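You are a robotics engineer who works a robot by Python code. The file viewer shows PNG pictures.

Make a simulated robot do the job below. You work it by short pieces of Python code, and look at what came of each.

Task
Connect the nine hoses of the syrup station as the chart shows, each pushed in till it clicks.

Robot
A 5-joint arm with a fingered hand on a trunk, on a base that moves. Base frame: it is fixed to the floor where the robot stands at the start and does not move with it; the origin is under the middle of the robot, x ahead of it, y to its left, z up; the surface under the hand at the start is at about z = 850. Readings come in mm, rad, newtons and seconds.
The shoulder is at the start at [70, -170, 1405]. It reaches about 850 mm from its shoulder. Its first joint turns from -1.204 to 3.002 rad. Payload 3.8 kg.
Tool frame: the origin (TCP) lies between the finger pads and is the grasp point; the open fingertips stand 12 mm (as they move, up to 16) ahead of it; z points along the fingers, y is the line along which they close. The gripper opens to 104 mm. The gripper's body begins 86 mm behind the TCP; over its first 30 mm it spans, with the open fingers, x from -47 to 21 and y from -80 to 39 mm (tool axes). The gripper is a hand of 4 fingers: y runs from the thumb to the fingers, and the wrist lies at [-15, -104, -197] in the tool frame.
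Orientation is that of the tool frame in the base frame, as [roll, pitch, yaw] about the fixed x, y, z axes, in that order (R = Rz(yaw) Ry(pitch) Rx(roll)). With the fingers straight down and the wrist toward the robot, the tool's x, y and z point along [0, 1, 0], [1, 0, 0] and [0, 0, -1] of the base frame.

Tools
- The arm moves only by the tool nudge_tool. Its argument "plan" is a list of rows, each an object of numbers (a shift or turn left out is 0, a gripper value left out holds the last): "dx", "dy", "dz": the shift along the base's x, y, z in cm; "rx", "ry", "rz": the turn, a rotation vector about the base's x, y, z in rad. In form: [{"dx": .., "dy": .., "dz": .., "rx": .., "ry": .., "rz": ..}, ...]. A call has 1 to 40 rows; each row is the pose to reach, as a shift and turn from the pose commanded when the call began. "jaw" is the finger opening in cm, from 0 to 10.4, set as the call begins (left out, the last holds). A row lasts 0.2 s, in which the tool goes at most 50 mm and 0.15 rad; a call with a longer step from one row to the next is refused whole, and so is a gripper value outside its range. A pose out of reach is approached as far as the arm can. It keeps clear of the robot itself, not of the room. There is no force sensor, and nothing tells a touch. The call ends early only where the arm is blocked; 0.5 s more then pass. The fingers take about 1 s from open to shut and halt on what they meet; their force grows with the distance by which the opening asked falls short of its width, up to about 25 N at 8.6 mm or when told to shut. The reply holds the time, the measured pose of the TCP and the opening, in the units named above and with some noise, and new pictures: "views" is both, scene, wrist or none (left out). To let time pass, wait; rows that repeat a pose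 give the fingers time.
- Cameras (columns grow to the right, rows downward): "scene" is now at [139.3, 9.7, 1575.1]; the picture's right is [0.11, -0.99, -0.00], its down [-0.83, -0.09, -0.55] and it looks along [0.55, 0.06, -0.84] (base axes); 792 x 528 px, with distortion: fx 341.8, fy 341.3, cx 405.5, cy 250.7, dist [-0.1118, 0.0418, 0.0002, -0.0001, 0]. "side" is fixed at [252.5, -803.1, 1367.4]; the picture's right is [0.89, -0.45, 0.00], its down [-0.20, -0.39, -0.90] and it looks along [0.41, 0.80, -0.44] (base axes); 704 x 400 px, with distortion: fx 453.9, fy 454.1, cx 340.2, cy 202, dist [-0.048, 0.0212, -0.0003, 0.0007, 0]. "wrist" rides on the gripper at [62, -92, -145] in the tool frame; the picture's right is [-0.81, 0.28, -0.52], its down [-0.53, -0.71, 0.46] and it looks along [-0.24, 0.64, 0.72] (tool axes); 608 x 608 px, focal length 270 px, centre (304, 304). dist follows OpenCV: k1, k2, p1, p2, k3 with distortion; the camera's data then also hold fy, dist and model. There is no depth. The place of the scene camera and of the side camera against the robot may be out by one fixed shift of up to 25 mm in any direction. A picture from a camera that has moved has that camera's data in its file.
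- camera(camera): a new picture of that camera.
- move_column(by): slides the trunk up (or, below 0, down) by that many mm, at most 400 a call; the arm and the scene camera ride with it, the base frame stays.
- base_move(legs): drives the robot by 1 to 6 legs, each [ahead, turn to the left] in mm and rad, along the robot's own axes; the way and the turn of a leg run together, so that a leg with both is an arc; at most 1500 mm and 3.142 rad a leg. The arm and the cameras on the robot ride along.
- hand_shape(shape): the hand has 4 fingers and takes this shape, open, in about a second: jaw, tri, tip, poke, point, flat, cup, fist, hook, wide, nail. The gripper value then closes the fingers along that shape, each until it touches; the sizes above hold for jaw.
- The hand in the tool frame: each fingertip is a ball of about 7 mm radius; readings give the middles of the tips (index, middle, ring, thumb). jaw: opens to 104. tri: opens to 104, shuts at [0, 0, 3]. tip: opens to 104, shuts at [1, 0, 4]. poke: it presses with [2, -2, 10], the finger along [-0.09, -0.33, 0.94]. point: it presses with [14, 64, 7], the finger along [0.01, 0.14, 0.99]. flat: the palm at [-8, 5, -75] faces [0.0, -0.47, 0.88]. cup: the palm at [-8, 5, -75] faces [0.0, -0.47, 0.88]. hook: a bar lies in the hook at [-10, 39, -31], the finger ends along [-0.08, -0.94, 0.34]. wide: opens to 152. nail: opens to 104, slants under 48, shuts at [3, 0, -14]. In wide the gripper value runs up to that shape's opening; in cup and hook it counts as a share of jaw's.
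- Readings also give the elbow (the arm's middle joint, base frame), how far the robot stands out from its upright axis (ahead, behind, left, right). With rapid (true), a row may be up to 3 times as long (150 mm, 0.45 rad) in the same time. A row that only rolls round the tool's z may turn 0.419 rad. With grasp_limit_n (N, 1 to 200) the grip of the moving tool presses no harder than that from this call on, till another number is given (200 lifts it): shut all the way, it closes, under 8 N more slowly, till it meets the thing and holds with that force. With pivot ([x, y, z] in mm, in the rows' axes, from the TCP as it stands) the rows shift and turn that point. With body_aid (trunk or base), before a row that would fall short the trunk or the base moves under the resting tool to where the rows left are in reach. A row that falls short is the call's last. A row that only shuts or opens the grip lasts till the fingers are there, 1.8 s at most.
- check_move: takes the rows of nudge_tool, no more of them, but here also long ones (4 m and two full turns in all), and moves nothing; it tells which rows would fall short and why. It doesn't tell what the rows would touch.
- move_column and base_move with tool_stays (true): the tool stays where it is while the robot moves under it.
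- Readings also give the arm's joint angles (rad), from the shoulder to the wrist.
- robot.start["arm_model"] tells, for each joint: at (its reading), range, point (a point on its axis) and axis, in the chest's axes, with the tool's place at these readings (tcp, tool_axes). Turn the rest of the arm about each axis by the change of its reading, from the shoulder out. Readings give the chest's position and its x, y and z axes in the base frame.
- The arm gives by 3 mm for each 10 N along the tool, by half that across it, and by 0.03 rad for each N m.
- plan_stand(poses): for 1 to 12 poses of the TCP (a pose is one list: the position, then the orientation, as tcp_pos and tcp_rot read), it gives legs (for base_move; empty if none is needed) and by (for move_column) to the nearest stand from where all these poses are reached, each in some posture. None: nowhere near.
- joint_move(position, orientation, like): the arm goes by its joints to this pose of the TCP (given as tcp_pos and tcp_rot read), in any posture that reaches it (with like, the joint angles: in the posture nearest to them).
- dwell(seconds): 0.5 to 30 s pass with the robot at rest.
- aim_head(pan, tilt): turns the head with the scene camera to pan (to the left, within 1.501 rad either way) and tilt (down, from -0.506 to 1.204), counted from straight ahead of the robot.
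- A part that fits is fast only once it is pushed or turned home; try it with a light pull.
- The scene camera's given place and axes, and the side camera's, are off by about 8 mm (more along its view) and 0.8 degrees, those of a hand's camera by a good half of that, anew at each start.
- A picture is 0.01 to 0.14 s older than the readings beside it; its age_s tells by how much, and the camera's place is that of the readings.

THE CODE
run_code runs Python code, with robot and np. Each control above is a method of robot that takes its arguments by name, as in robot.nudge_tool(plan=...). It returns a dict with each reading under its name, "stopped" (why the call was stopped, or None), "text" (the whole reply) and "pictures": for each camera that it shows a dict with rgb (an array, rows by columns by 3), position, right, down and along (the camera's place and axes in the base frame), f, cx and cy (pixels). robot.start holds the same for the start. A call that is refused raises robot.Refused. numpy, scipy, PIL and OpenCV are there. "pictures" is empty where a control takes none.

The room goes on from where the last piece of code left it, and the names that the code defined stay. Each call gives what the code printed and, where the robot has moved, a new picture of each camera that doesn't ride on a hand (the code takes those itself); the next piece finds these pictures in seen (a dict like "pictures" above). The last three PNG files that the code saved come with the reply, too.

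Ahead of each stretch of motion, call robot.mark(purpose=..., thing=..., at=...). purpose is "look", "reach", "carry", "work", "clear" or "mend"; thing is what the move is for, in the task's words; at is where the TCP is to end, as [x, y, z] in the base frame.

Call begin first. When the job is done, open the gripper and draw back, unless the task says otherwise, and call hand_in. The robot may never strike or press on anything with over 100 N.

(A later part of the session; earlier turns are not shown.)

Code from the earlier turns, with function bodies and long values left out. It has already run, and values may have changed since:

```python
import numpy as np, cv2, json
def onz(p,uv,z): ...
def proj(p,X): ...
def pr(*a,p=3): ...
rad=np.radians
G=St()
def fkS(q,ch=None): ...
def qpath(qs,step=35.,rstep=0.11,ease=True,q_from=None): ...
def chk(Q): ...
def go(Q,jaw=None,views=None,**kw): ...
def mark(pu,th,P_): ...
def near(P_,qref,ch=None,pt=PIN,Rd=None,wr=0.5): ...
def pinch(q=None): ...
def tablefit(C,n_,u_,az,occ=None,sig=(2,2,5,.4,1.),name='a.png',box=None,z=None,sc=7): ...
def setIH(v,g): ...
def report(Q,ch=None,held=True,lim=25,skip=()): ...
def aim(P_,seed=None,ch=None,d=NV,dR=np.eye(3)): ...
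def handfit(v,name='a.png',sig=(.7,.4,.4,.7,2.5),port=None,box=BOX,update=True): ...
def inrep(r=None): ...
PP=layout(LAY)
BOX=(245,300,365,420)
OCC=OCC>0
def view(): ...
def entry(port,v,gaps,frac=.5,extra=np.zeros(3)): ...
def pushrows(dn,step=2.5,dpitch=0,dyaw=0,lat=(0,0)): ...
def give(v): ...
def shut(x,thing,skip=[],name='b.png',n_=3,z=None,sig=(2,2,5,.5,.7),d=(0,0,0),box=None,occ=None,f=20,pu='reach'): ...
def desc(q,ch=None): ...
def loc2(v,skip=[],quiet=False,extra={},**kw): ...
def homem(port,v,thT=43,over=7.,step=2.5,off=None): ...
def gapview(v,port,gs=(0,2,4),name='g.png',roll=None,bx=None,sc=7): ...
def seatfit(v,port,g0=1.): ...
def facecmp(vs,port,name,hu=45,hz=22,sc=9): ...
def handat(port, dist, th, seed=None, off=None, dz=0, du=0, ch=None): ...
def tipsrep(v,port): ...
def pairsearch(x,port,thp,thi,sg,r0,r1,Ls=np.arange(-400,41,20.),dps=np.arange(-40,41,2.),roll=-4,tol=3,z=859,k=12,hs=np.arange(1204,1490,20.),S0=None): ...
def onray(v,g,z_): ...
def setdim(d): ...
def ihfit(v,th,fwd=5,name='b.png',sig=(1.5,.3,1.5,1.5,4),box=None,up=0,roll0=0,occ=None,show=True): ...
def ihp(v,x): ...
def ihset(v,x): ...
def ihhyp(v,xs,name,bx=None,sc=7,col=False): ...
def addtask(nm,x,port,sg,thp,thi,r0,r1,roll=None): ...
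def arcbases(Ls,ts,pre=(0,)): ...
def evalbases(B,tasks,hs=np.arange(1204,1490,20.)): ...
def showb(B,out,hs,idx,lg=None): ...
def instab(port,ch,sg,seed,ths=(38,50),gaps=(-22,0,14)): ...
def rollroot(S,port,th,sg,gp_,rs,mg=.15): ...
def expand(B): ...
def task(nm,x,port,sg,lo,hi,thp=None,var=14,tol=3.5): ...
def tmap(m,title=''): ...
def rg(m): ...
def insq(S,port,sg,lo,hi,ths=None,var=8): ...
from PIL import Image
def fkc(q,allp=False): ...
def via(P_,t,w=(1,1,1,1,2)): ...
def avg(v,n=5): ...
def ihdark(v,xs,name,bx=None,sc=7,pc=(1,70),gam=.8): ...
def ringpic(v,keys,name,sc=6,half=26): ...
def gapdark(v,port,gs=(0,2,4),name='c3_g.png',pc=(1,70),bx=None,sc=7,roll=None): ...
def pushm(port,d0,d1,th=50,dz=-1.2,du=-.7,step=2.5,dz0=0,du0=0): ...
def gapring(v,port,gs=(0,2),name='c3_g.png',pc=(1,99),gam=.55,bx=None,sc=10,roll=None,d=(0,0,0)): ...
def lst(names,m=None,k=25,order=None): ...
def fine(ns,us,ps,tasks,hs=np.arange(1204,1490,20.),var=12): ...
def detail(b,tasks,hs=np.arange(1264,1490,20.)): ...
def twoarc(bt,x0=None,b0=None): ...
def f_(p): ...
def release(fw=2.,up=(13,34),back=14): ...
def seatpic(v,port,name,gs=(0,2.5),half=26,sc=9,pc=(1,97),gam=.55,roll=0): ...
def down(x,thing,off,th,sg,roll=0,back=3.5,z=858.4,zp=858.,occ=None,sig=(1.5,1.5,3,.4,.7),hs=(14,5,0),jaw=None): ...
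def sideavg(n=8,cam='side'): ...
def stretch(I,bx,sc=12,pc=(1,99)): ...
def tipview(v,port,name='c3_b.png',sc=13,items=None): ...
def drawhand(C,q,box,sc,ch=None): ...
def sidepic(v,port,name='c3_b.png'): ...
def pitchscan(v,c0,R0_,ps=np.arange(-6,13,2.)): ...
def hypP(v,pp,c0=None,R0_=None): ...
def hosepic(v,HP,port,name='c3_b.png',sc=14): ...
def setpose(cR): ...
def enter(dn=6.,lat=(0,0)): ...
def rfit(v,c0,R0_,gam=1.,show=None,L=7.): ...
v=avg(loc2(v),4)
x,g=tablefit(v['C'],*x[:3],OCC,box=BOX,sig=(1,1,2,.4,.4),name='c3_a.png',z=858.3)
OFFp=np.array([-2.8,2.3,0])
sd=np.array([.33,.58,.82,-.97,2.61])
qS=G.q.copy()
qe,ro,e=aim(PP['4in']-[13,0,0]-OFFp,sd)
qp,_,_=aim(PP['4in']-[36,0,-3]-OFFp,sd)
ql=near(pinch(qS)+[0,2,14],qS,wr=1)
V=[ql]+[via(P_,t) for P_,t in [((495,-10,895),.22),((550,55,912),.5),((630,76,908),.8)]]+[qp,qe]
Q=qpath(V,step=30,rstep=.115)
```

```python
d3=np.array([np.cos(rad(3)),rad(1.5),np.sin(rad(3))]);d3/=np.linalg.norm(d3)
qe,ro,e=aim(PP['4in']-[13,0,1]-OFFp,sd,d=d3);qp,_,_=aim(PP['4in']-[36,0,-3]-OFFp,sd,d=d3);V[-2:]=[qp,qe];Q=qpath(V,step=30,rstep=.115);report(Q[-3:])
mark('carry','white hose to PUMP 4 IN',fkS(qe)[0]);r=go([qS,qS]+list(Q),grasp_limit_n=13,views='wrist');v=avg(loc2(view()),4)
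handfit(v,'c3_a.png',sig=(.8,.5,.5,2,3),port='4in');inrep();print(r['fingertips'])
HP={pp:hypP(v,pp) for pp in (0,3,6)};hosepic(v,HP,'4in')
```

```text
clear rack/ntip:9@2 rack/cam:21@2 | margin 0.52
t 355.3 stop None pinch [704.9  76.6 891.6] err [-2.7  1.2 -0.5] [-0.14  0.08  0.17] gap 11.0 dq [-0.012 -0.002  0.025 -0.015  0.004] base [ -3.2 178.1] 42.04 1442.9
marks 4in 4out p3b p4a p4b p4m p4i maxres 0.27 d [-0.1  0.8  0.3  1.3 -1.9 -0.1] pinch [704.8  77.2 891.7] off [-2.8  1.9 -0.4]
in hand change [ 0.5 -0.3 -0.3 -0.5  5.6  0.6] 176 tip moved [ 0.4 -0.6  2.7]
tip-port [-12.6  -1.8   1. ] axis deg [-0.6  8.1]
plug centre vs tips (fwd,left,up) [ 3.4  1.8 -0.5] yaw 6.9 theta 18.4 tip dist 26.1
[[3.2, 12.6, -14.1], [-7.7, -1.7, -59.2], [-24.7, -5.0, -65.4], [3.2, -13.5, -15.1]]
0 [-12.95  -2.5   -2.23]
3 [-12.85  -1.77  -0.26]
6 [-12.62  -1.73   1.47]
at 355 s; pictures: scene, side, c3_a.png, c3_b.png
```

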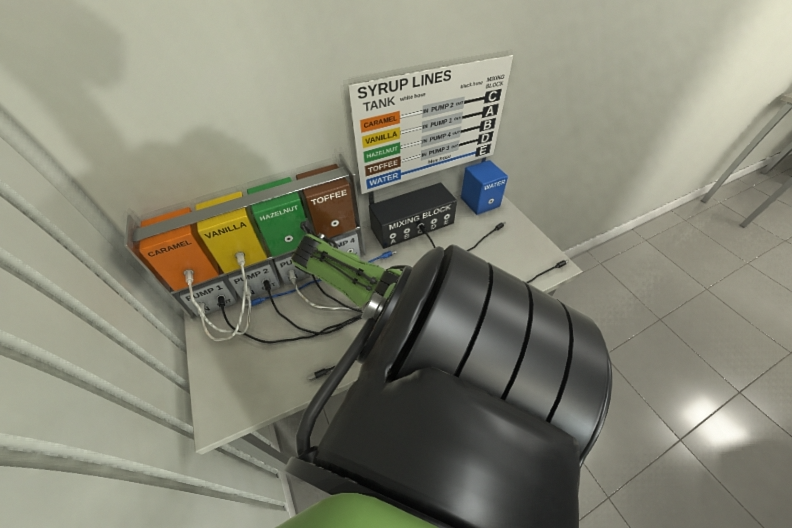

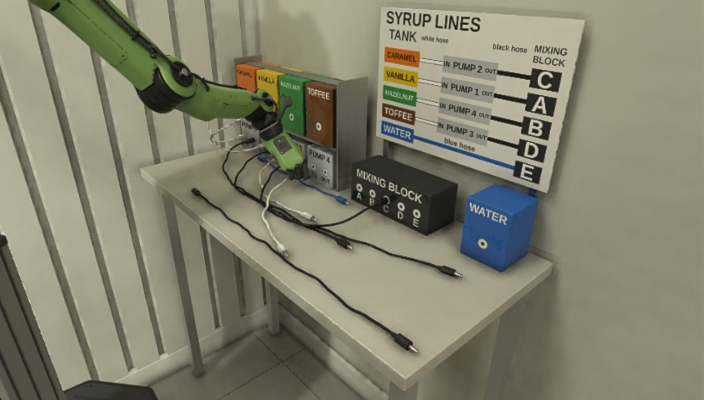

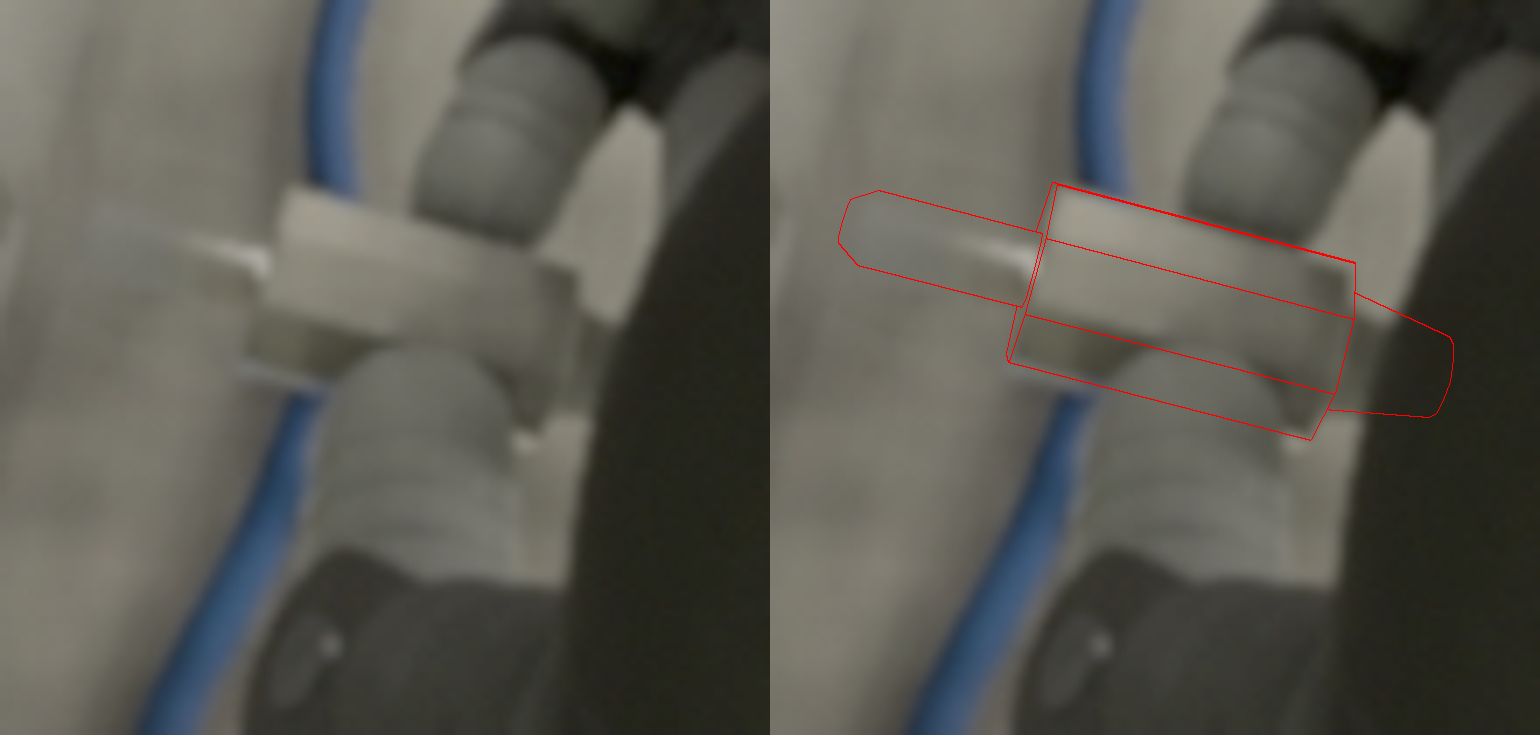

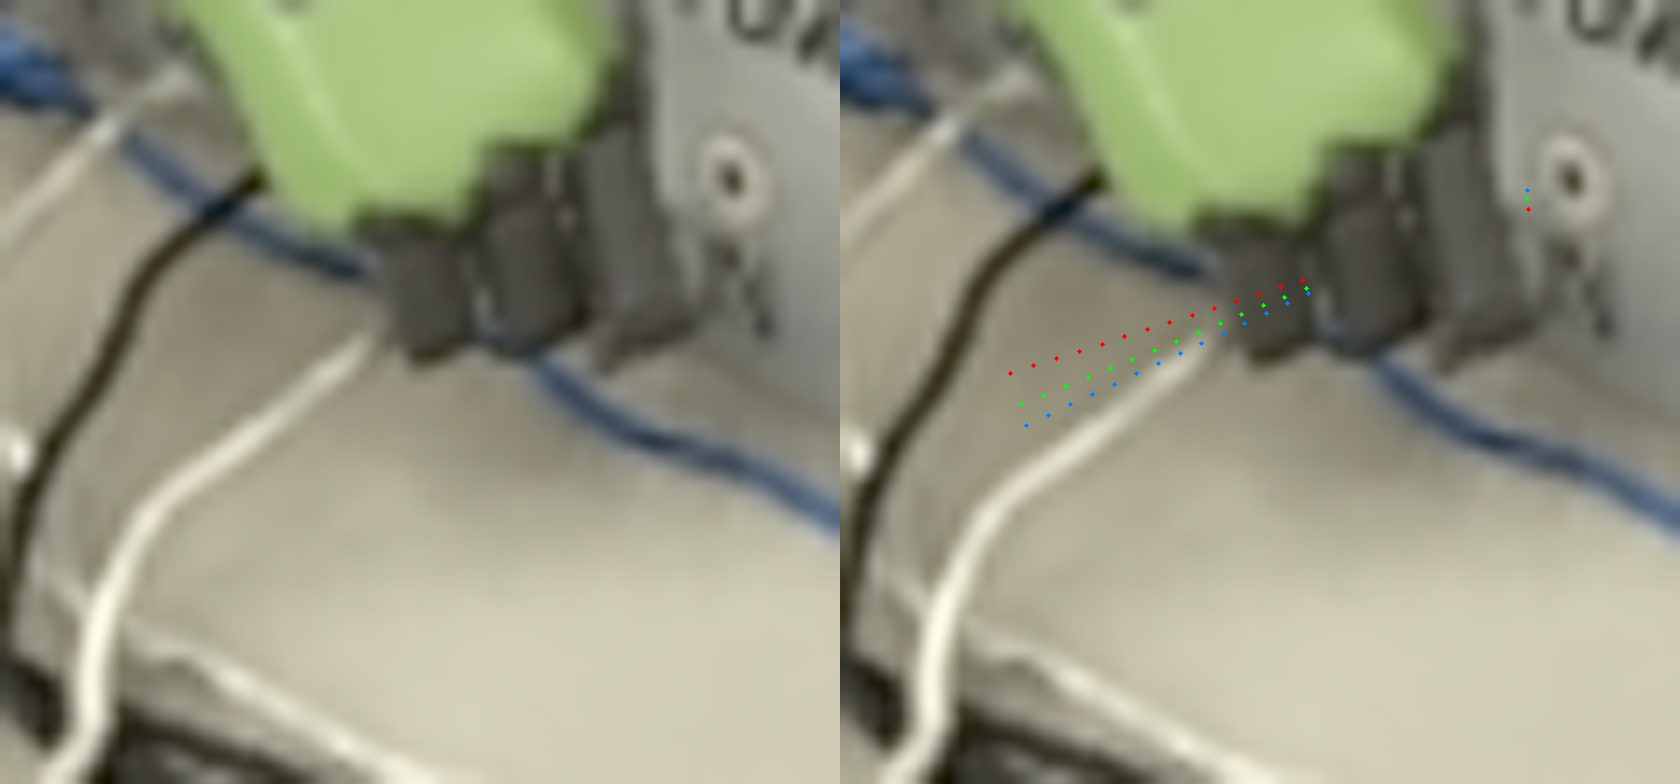

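```python
setpose(hypP(v,6.2));inrep()
Q=entry('4in',v,[9,5.5,2.5],frac=.1);report(Q);print(desc(Q[-1]));mark('work','white hose into PUMP 4 IN',fkS(Q[-1])[0]);v0=v;r=go(Q,views='wrist');v=avg(loc2(view()),5)
handfit(v,'c3_a.png',sig=(.5,.4,.2,2,.3),port='4in');tipview(v,'4in');print(give(v)[0]);hosepic(v,{pp:hypP(v,pp) for pp in (3,6,9)},'4in','c3_c.png')
```

```text
plug centre vs tips (fwd,left,up) [ 3.5  2.  -0.2] yaw 7.2 theta 17.8 tip dist 26.1
clear rack/ntip:-1@2 rack/cam:8@2 rack/plug:20@2 rack/tip2:21@2 3out/tip2:23@2 rack/ttip:23@2 | margin 0.59
q [ 0.39  0.54  0.78 -1.17  2.4 ] pinch [718.  77. 891.] az 0 el 7 roll 17 cam [ 725.  125. 1065.] wrist [ 634.  136. 1075.] elbow [ 381.   63. 1185.]
t 356.4 stop None pinch [715.5  78.8 891.4] err [-2.1  1.9  0.6] [ 0.03 -0.04  0.34] gap 11.0 dq [-0.015 -0.001  0.031 -0.014  0.003] base [ -3.2 178.1] 42.04 1442.9
marks p3b p4a p4m maxres 0.12 d [ 0.4  0.3 -0.8  0.   0.2 -1. ] pinch [715.   79.4 890.4] off [-2.6  2.5 -0.4]
in hand change [ 0.  -0.1 -0.1  1.1 -0.1  0.8] 181 tip moved [-0.   0.5 -0.2]
tip-port [-2.3  1.2 -0.1] axis deg [0.8 8.2]
[[-2.1   1.83  0.58]
 [-2.15  2.55  1.31]
 [-3.76  2.54  0.22]]
3 [-2.5   0.99 -1.77]
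6 [-2.69  1.4   0.04]
9 [-1.83  1.16  1.72]
at 356 s; pictures: scene, side, c3_a.png, c3_b.png, c3_c.png
```

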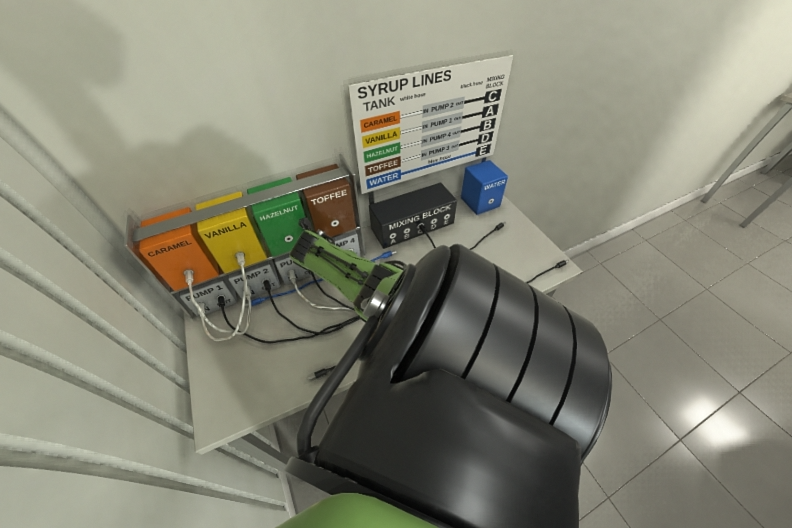

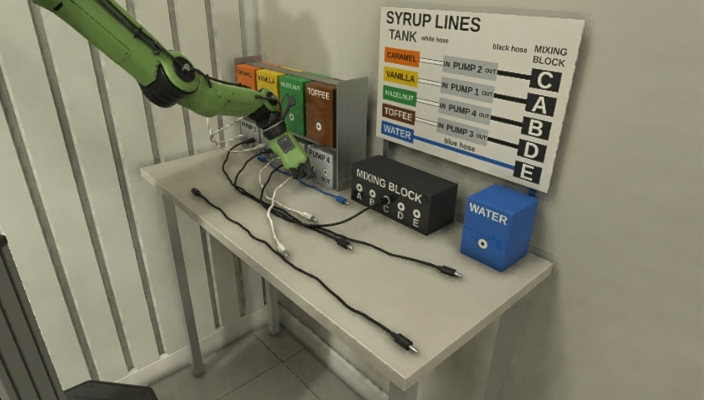

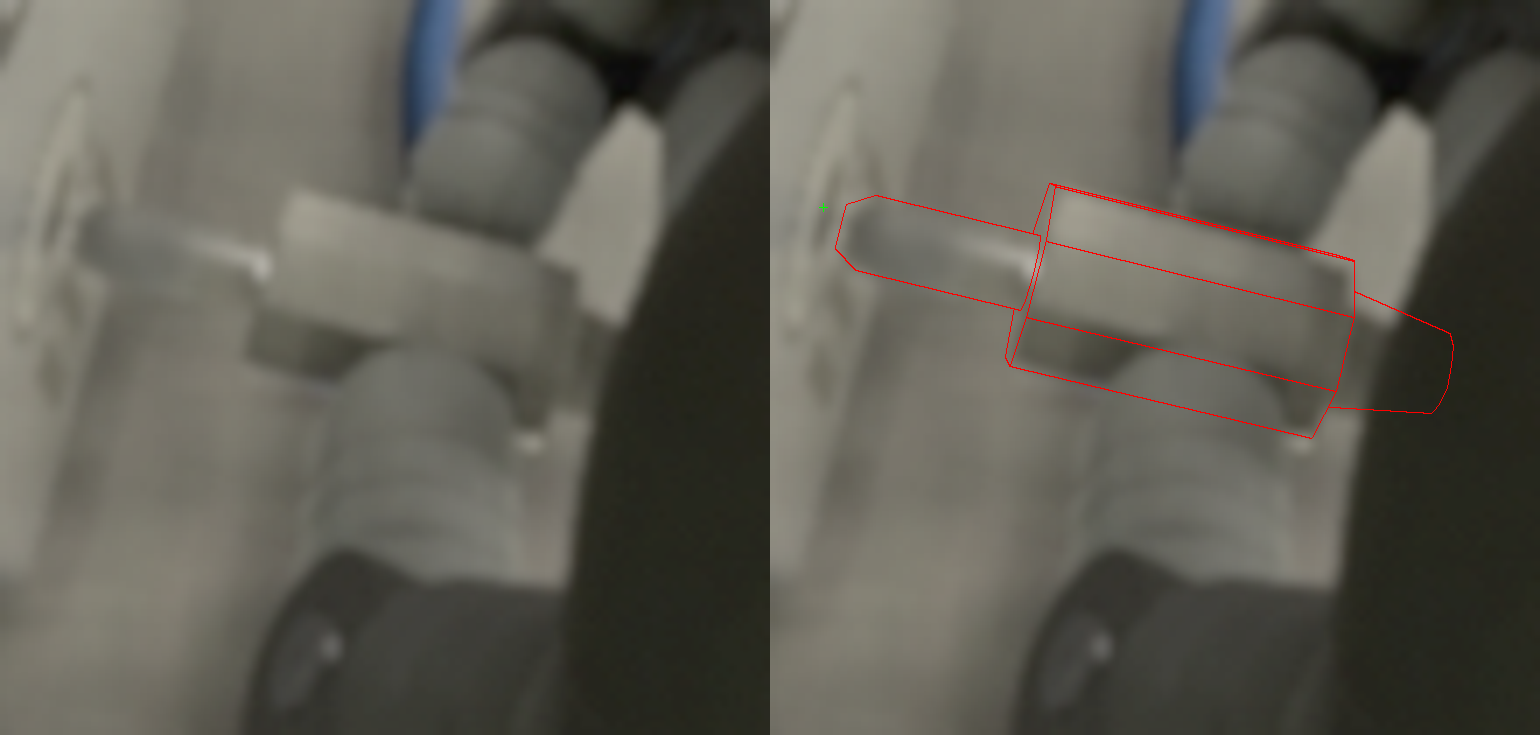

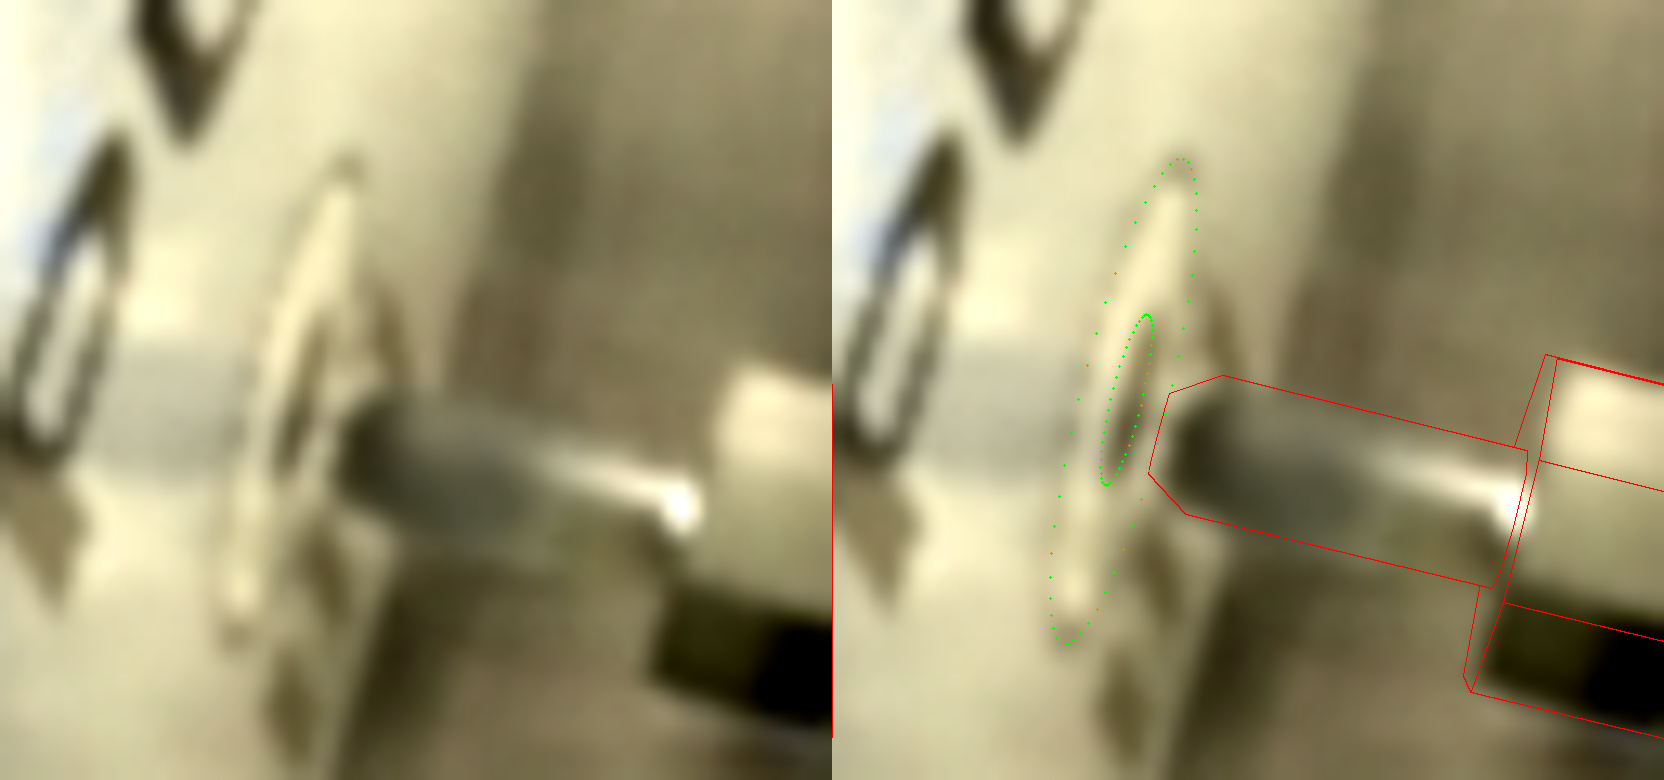

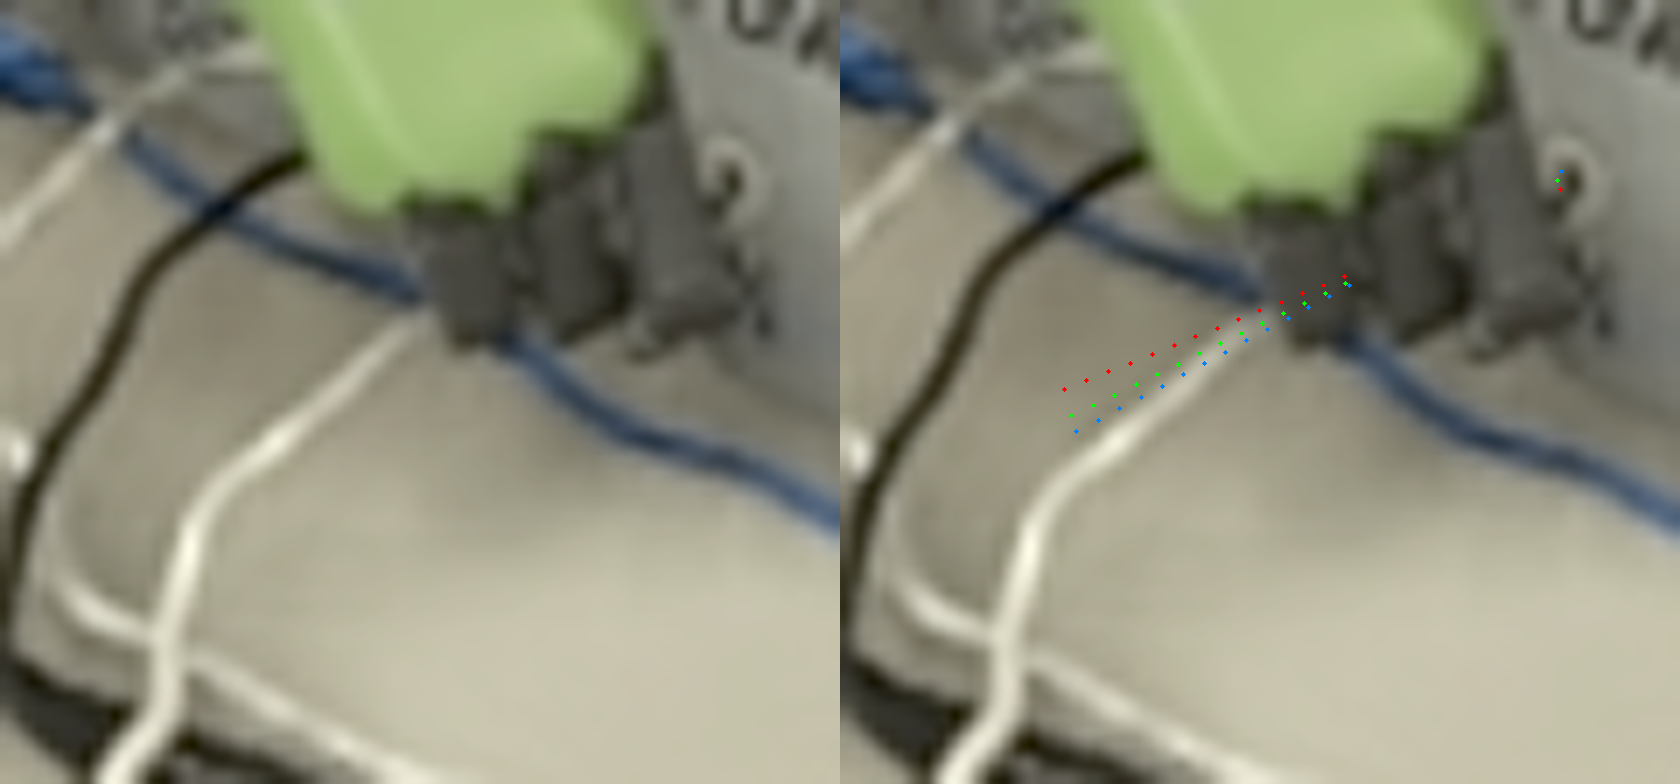

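```python
Q=enter(6.3,lat=(-1.8,0));Q[0]=pushrows(.3,lat=(-1.8,0))[-1]
mark('work','white hose into PUMP 4 IN',fkS(Q[-1])[0]);v1=v;r=go(Q,views='wrist');v=avg(loc2(view(),skip=['4in']),4)
handfit(v,'c3_a.png',sig=(.8,.5,.2,2,.3),port='4in',update=False);tipview(v,'4in');print(give(v)[0])
```

```text
t 357.7 stop None pinch [718.7  77.5 890.3] err [-5.2  2.3 -0.5] [-0.19  0.07  0.24] gap 11.0 dq [-0.021 -0.002  0.039 -0.02   0.006] base [ -3.2 178.1] 42.04 1442.9
marks  maxres 0.0 d [0. 0. 0. 0. 0. 0.] pinch [717.6  77.  890.1] off [-6.2  1.8 -0.8]
in hand change [-1.4  0.1 -0.1  0.7  0.1  0. ] 159 tip moved [-1.4  0.5 -0. ]
tip-port [-1.1 -0.8 -0.5] axis deg [1.4 8.4]
[[-5.2   2.3  -0.51]
 [-4.08  1.98  0.23]
 [-7.25  1.34 -1.06]]
at 358 s; pictures: scene, side, c3_a.png, c3_b.png
```

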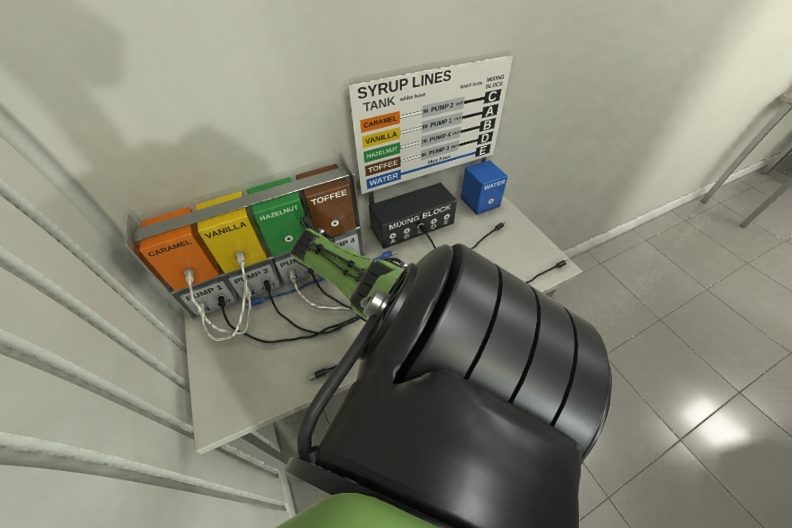

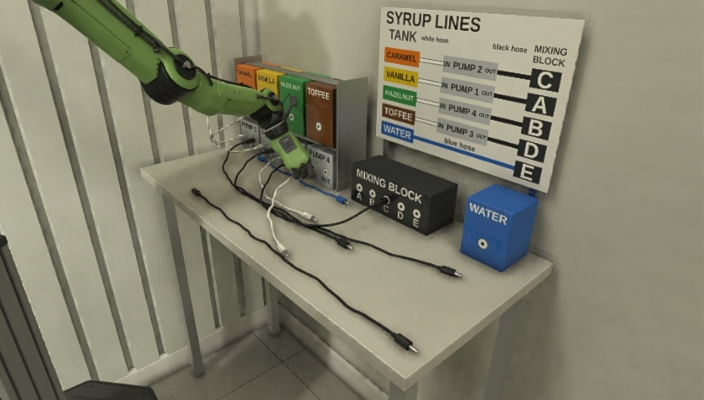

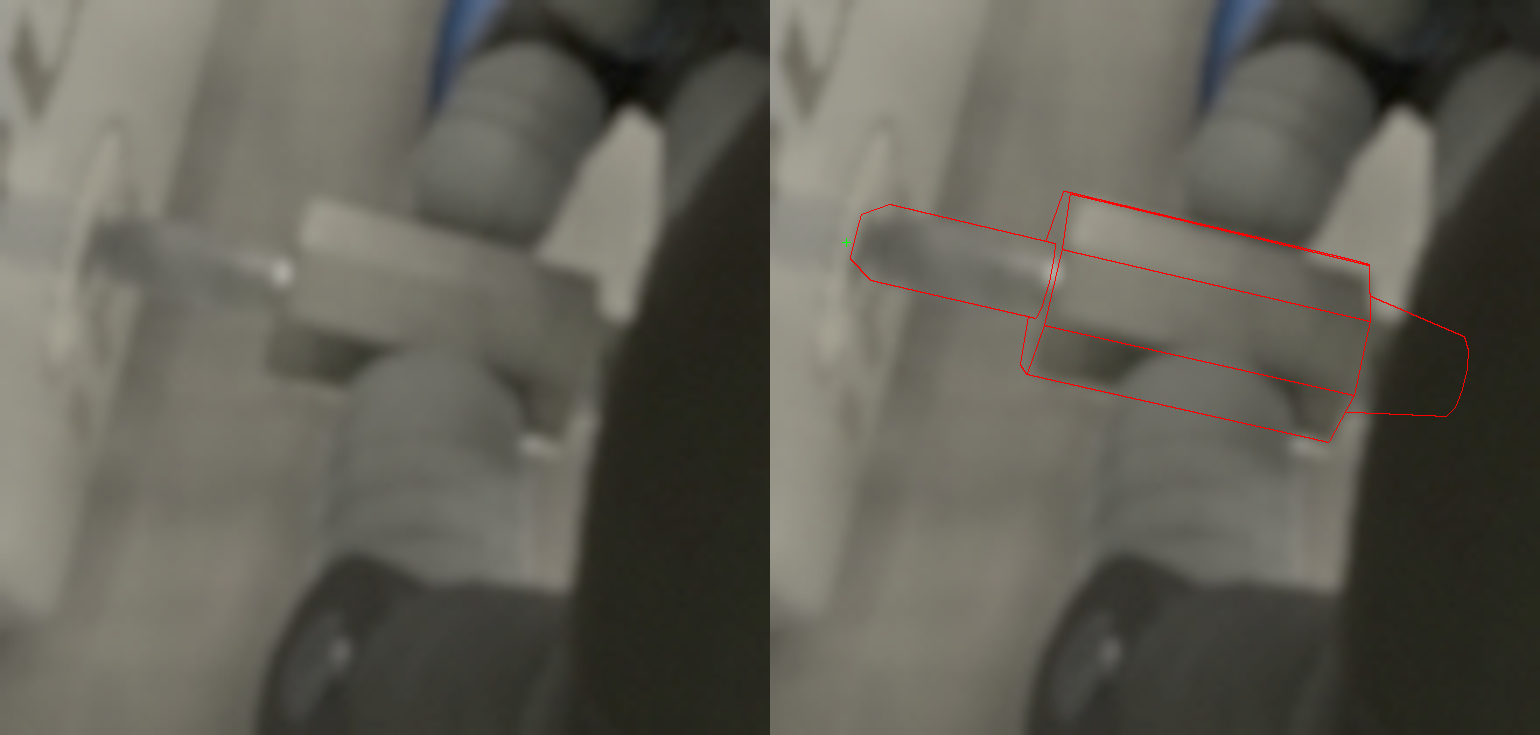

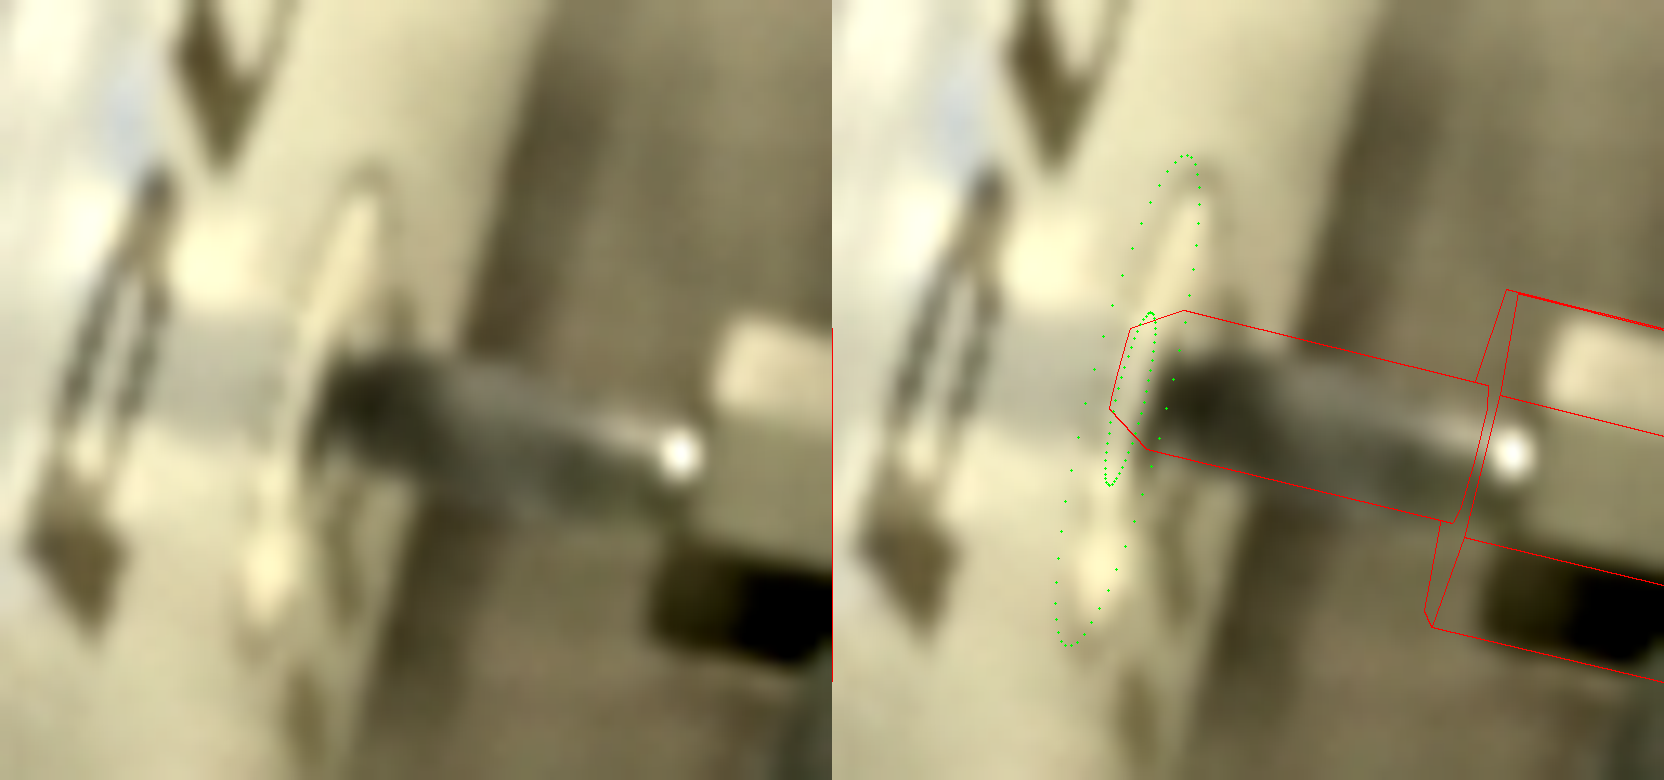

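```python
def sidering(port,name='c3_a.png',n=24):
    Cs_=sideavg(n);uv=proj(Cs_,[PP[port]])[0];u0=uv.round().astype(int);bx=(u0[0]-9,u0[1]-8,u0[0]+7,u0[1]+8);print(uv,bx);print(Cs_['avg'].mean(2)[bx[1]+2:bx[3]-1,bx[0]+3:bx[2]].round().astype(int))
    im=stretch(Cs_['avg'],bx,40,(0,100));im2=im.copy();t=np.linspace(0,2*np.pi,50)
    for R_ in (3.8,10.8):
        for a_ in (proj(Cs_,PP[port]+np.c_[0*t,R_*np.cos(t),R_*np.sin(t)])-[bx[0],bx[1]]+.5)*40: cv2.circle(im2,tuple(a_.round().astype(int).tolist()),1,(0,255,0),-1)
    for s_ in range(0,18,2): a_=(proj(Cs_,[PP[port]-[s_,0,0]])[0]-[bx[0],bx[1]]+.5)*40;cv2.circle(im2,tuple(a_.round().astype(int).tolist()),2,(255,0,0),-1)
    Image.fromarray(np.hstack([im,im2])).save(name);return Cs_
sidering('4in');hosepic(v,{pp:hypP(v,pp) for pp in (3,6,9)},'4in','c3_c.png')
for nm,v_,cR in [('ref',G.ref[0],(G.ref[1],G.ref[2])),('gap2.5',v1,hypP(v1,6.)),('stuck',v,hypP(v,6.))]:
    x_,sd_,rm,th_,_,E=rfit(v_,*cR,gam=1.,L=5);pr(nm,x_,'sd tilt',round(sd_[3],2),'rms',round(rm,3),'theta',round(th_,1),p=2)
Image.fromarray(np.hstack([stretch(v_['avg'],(258,322,338,372),8) for v_ in (G.ref[0],v1,v)])).save('c3_b.png')
```

```text
[312.83 166.29] (np.int64(304), np.int64(158), np.int64(320), np.int64(174))
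[[ 91  57  35  42  76  91  91  91  92  94  99 104 106]
 [ 62  37  30  38  72  90  91  90  90  91  95  99 102]
 [ 40  29  32  41  63  82  87  88  89  90  92  97 100]
 [ 44  50  55  51  55  83  80  84  90  91  92  97  99]
 [ 50  55  55  53  52  91 104  91  86  90  93  98 100]
 [ 47  56  56  54  48  62  77 100  85  88  93  98 101]
 [ 45  57  56  54  49  39  40  94  95  88  91  96  98]
 [ 41  57  56  55  54  42  35  88  91  82  87  92  95]
 [ 40  63  59  58  55  49  58  91  89  79  85  90  92]
 [ 40  57  58  57  54  49  47  71  77  77  83  88  90]
 [ 37  54  59  58  56  53  43  60  68  76  81  84  86]
 [ 37  53  60  60  57  53  45  63  69  75  78  80  82]
 [ 34  51  60  58  55  52  47  58  60  72  77  78  80]]
3 [-1.42 -2.45 -2.62]
6 [-1.15 -0.65 -0.27]
9 [-1.09 -0.34  1.6 ]
ref [0.52 0.19 0.94 1.89 0.05 7.9  0.93] sd tilt 0.36 rms 0.023 theta 22.9
gap2.5 [-0.17 -0.05 -1.84 -4.6   0.07  7.79  0.81] sd tilt 1.0 rms 0.052 theta 21.0
stuck [-0.91  0.17 -1.75 -5.86  0.07  7.86  0.81] sd tilt 1.05 rms 0.056 theta 22.1
at 358 s; pictures: c3_a.png, c3_c.png, c3_b.png
```

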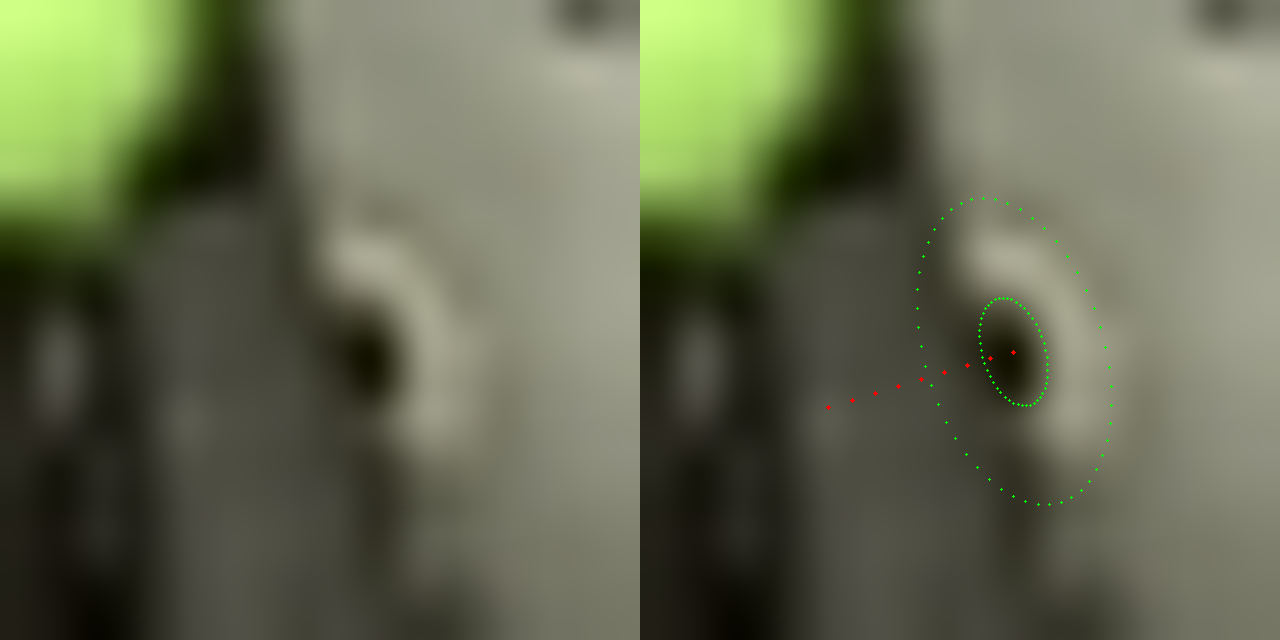

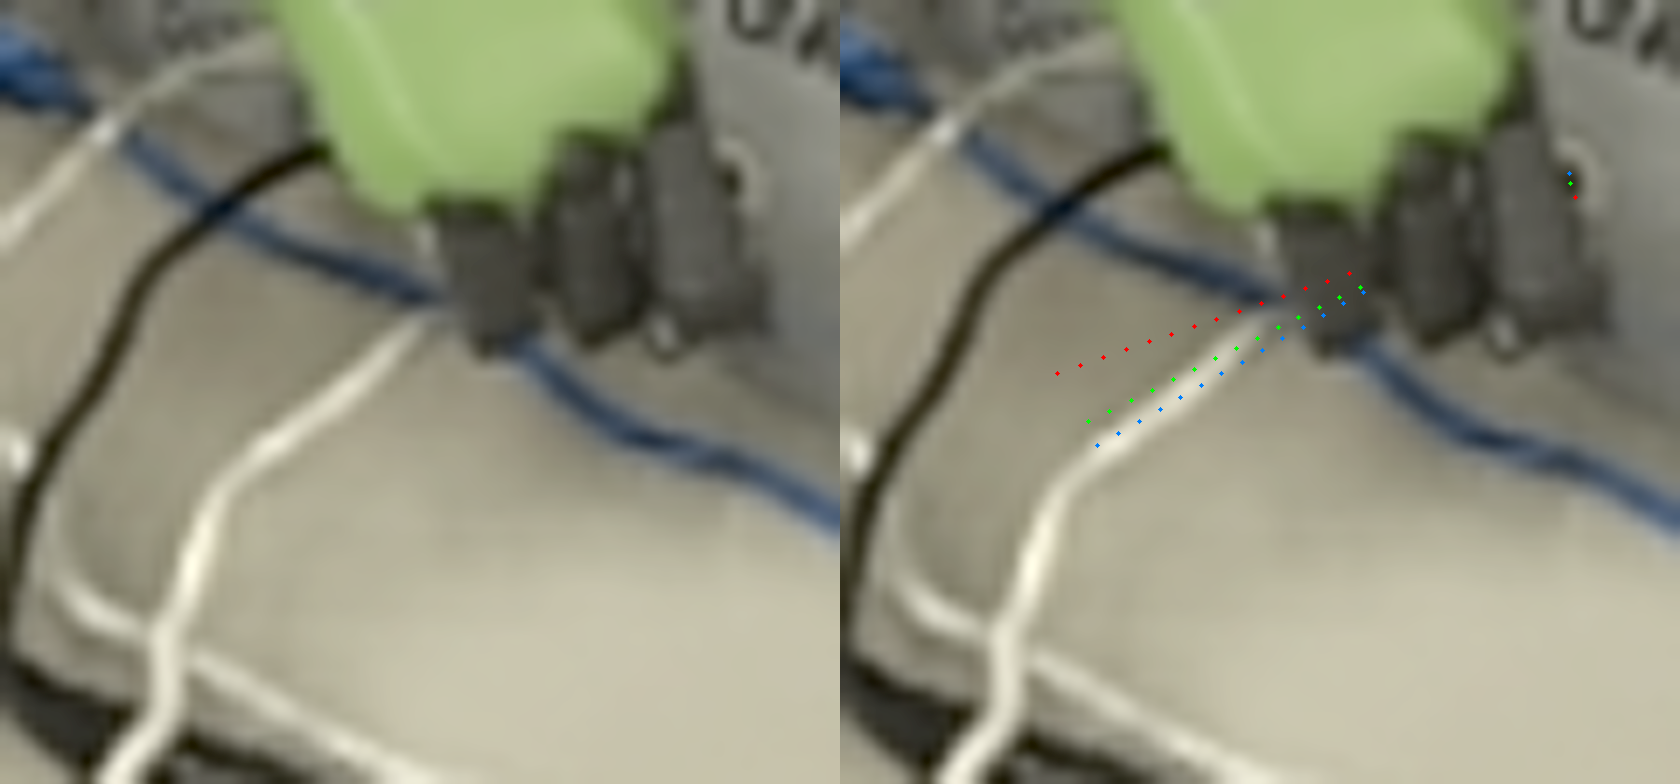

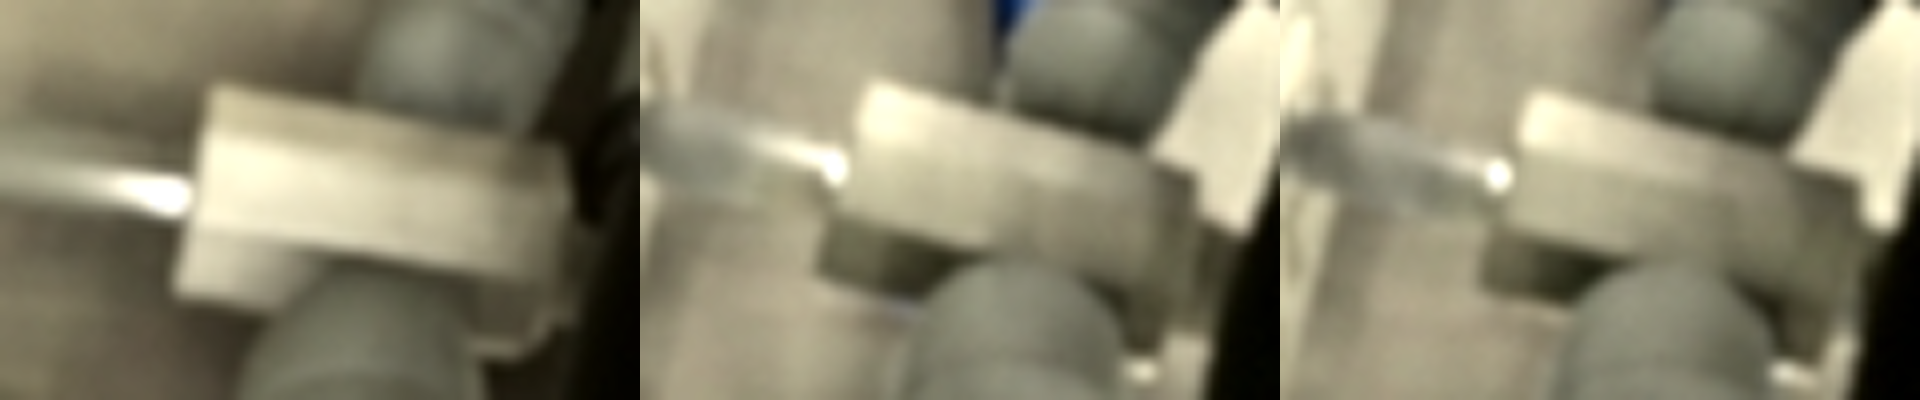

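```python
setpose(hypP(v,3.));Q=pushrows(-6,step=3,lat=(.2,1.6));mark('mend','white hose into PUMP 4 IN',fkS(Q[-1])[0]);v2=v;r=go(Q,views='wrist');v=avg(loc2(view()),6)
setpose(hypP(v,3.));Tp,TR=v['T'];print('pitch 3:',Tp+TR@G.tip-PP['4in']);tipview(v,'4in');print(give(v)[0]);sidering('4in');hosepic(v,{pp:hypP(v,pp) for pp in (0,3,6)},'4in','c3_c.png')
```

```text
t 358.9 stop None pinch [716.4  77.3 892.2] err [-1.5  1.9 -0.2] [ 0.14 -0.16  0.23] gap 10.1 dq [-0.014 -0.002  0.027 -0.01   0.006] base [ -3.2 178.1] 42.04 1442.9
marks p3b p4a p4m maxres 0.1 d [ 0.1  0.5 -0.   0.1  0.  -0.1] pinch [715.3  77.4 891.8] off [-2.5  2.1 -0.7]
pitch 3: [-2.57 -0.87 -0.39]
[[-1.49  1.89 -0.23]
 [-1.9   2.21  0.83]
 [-3.8   1.17 -1.08]]
[312.83 166.29] (np.int64(304), np.int64(158), np.int64(320), np.int64(174))
[[ 39  32  55  95  95  93  95  98  98  98 102 109 111]
 [ 31  30  49  85  93  92  95  98  98  98 100 105 108]
 [ 38  45  51  75  90  86  90  95  96  96  98 103 104]
 [ 53  50  46  63  83  92  84  88  95  96  97 101 104]
 [ 52  51  48  57  94 110 110  94  89  95  98 102 105]
 [ 52  52  49  54  91  84  81 104  89  92  97 102 106]
 [ 51  52  50  53  85  62  42  98  99  91  94 100 103]
 [ 52  51  51  51  73  73  43  90  96  85  90  96 100]
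 [ 54  54  53  50  63  91  88  95  91  81  87  94  98]
 [ 53  55  54  51  46  60  86  84  76  79  86  92  97]
 [ 56  58  57  56  48  48  66  67  66  77  84  89  93]
 [ 58  60  57  54  49  45  53  65  67  74  79  84  87]
 [ 52  58  56  54  52  46  37  60  59  69  79  83  85]]
0 [-2.87 -2.46 -2.73]
3 [-2.57 -0.87 -0.39]
6 [-2.3  -0.83  1.25]
at 366 s; pictures: scene, side, c3_b.png, c3_a.png, c3_c.png
```

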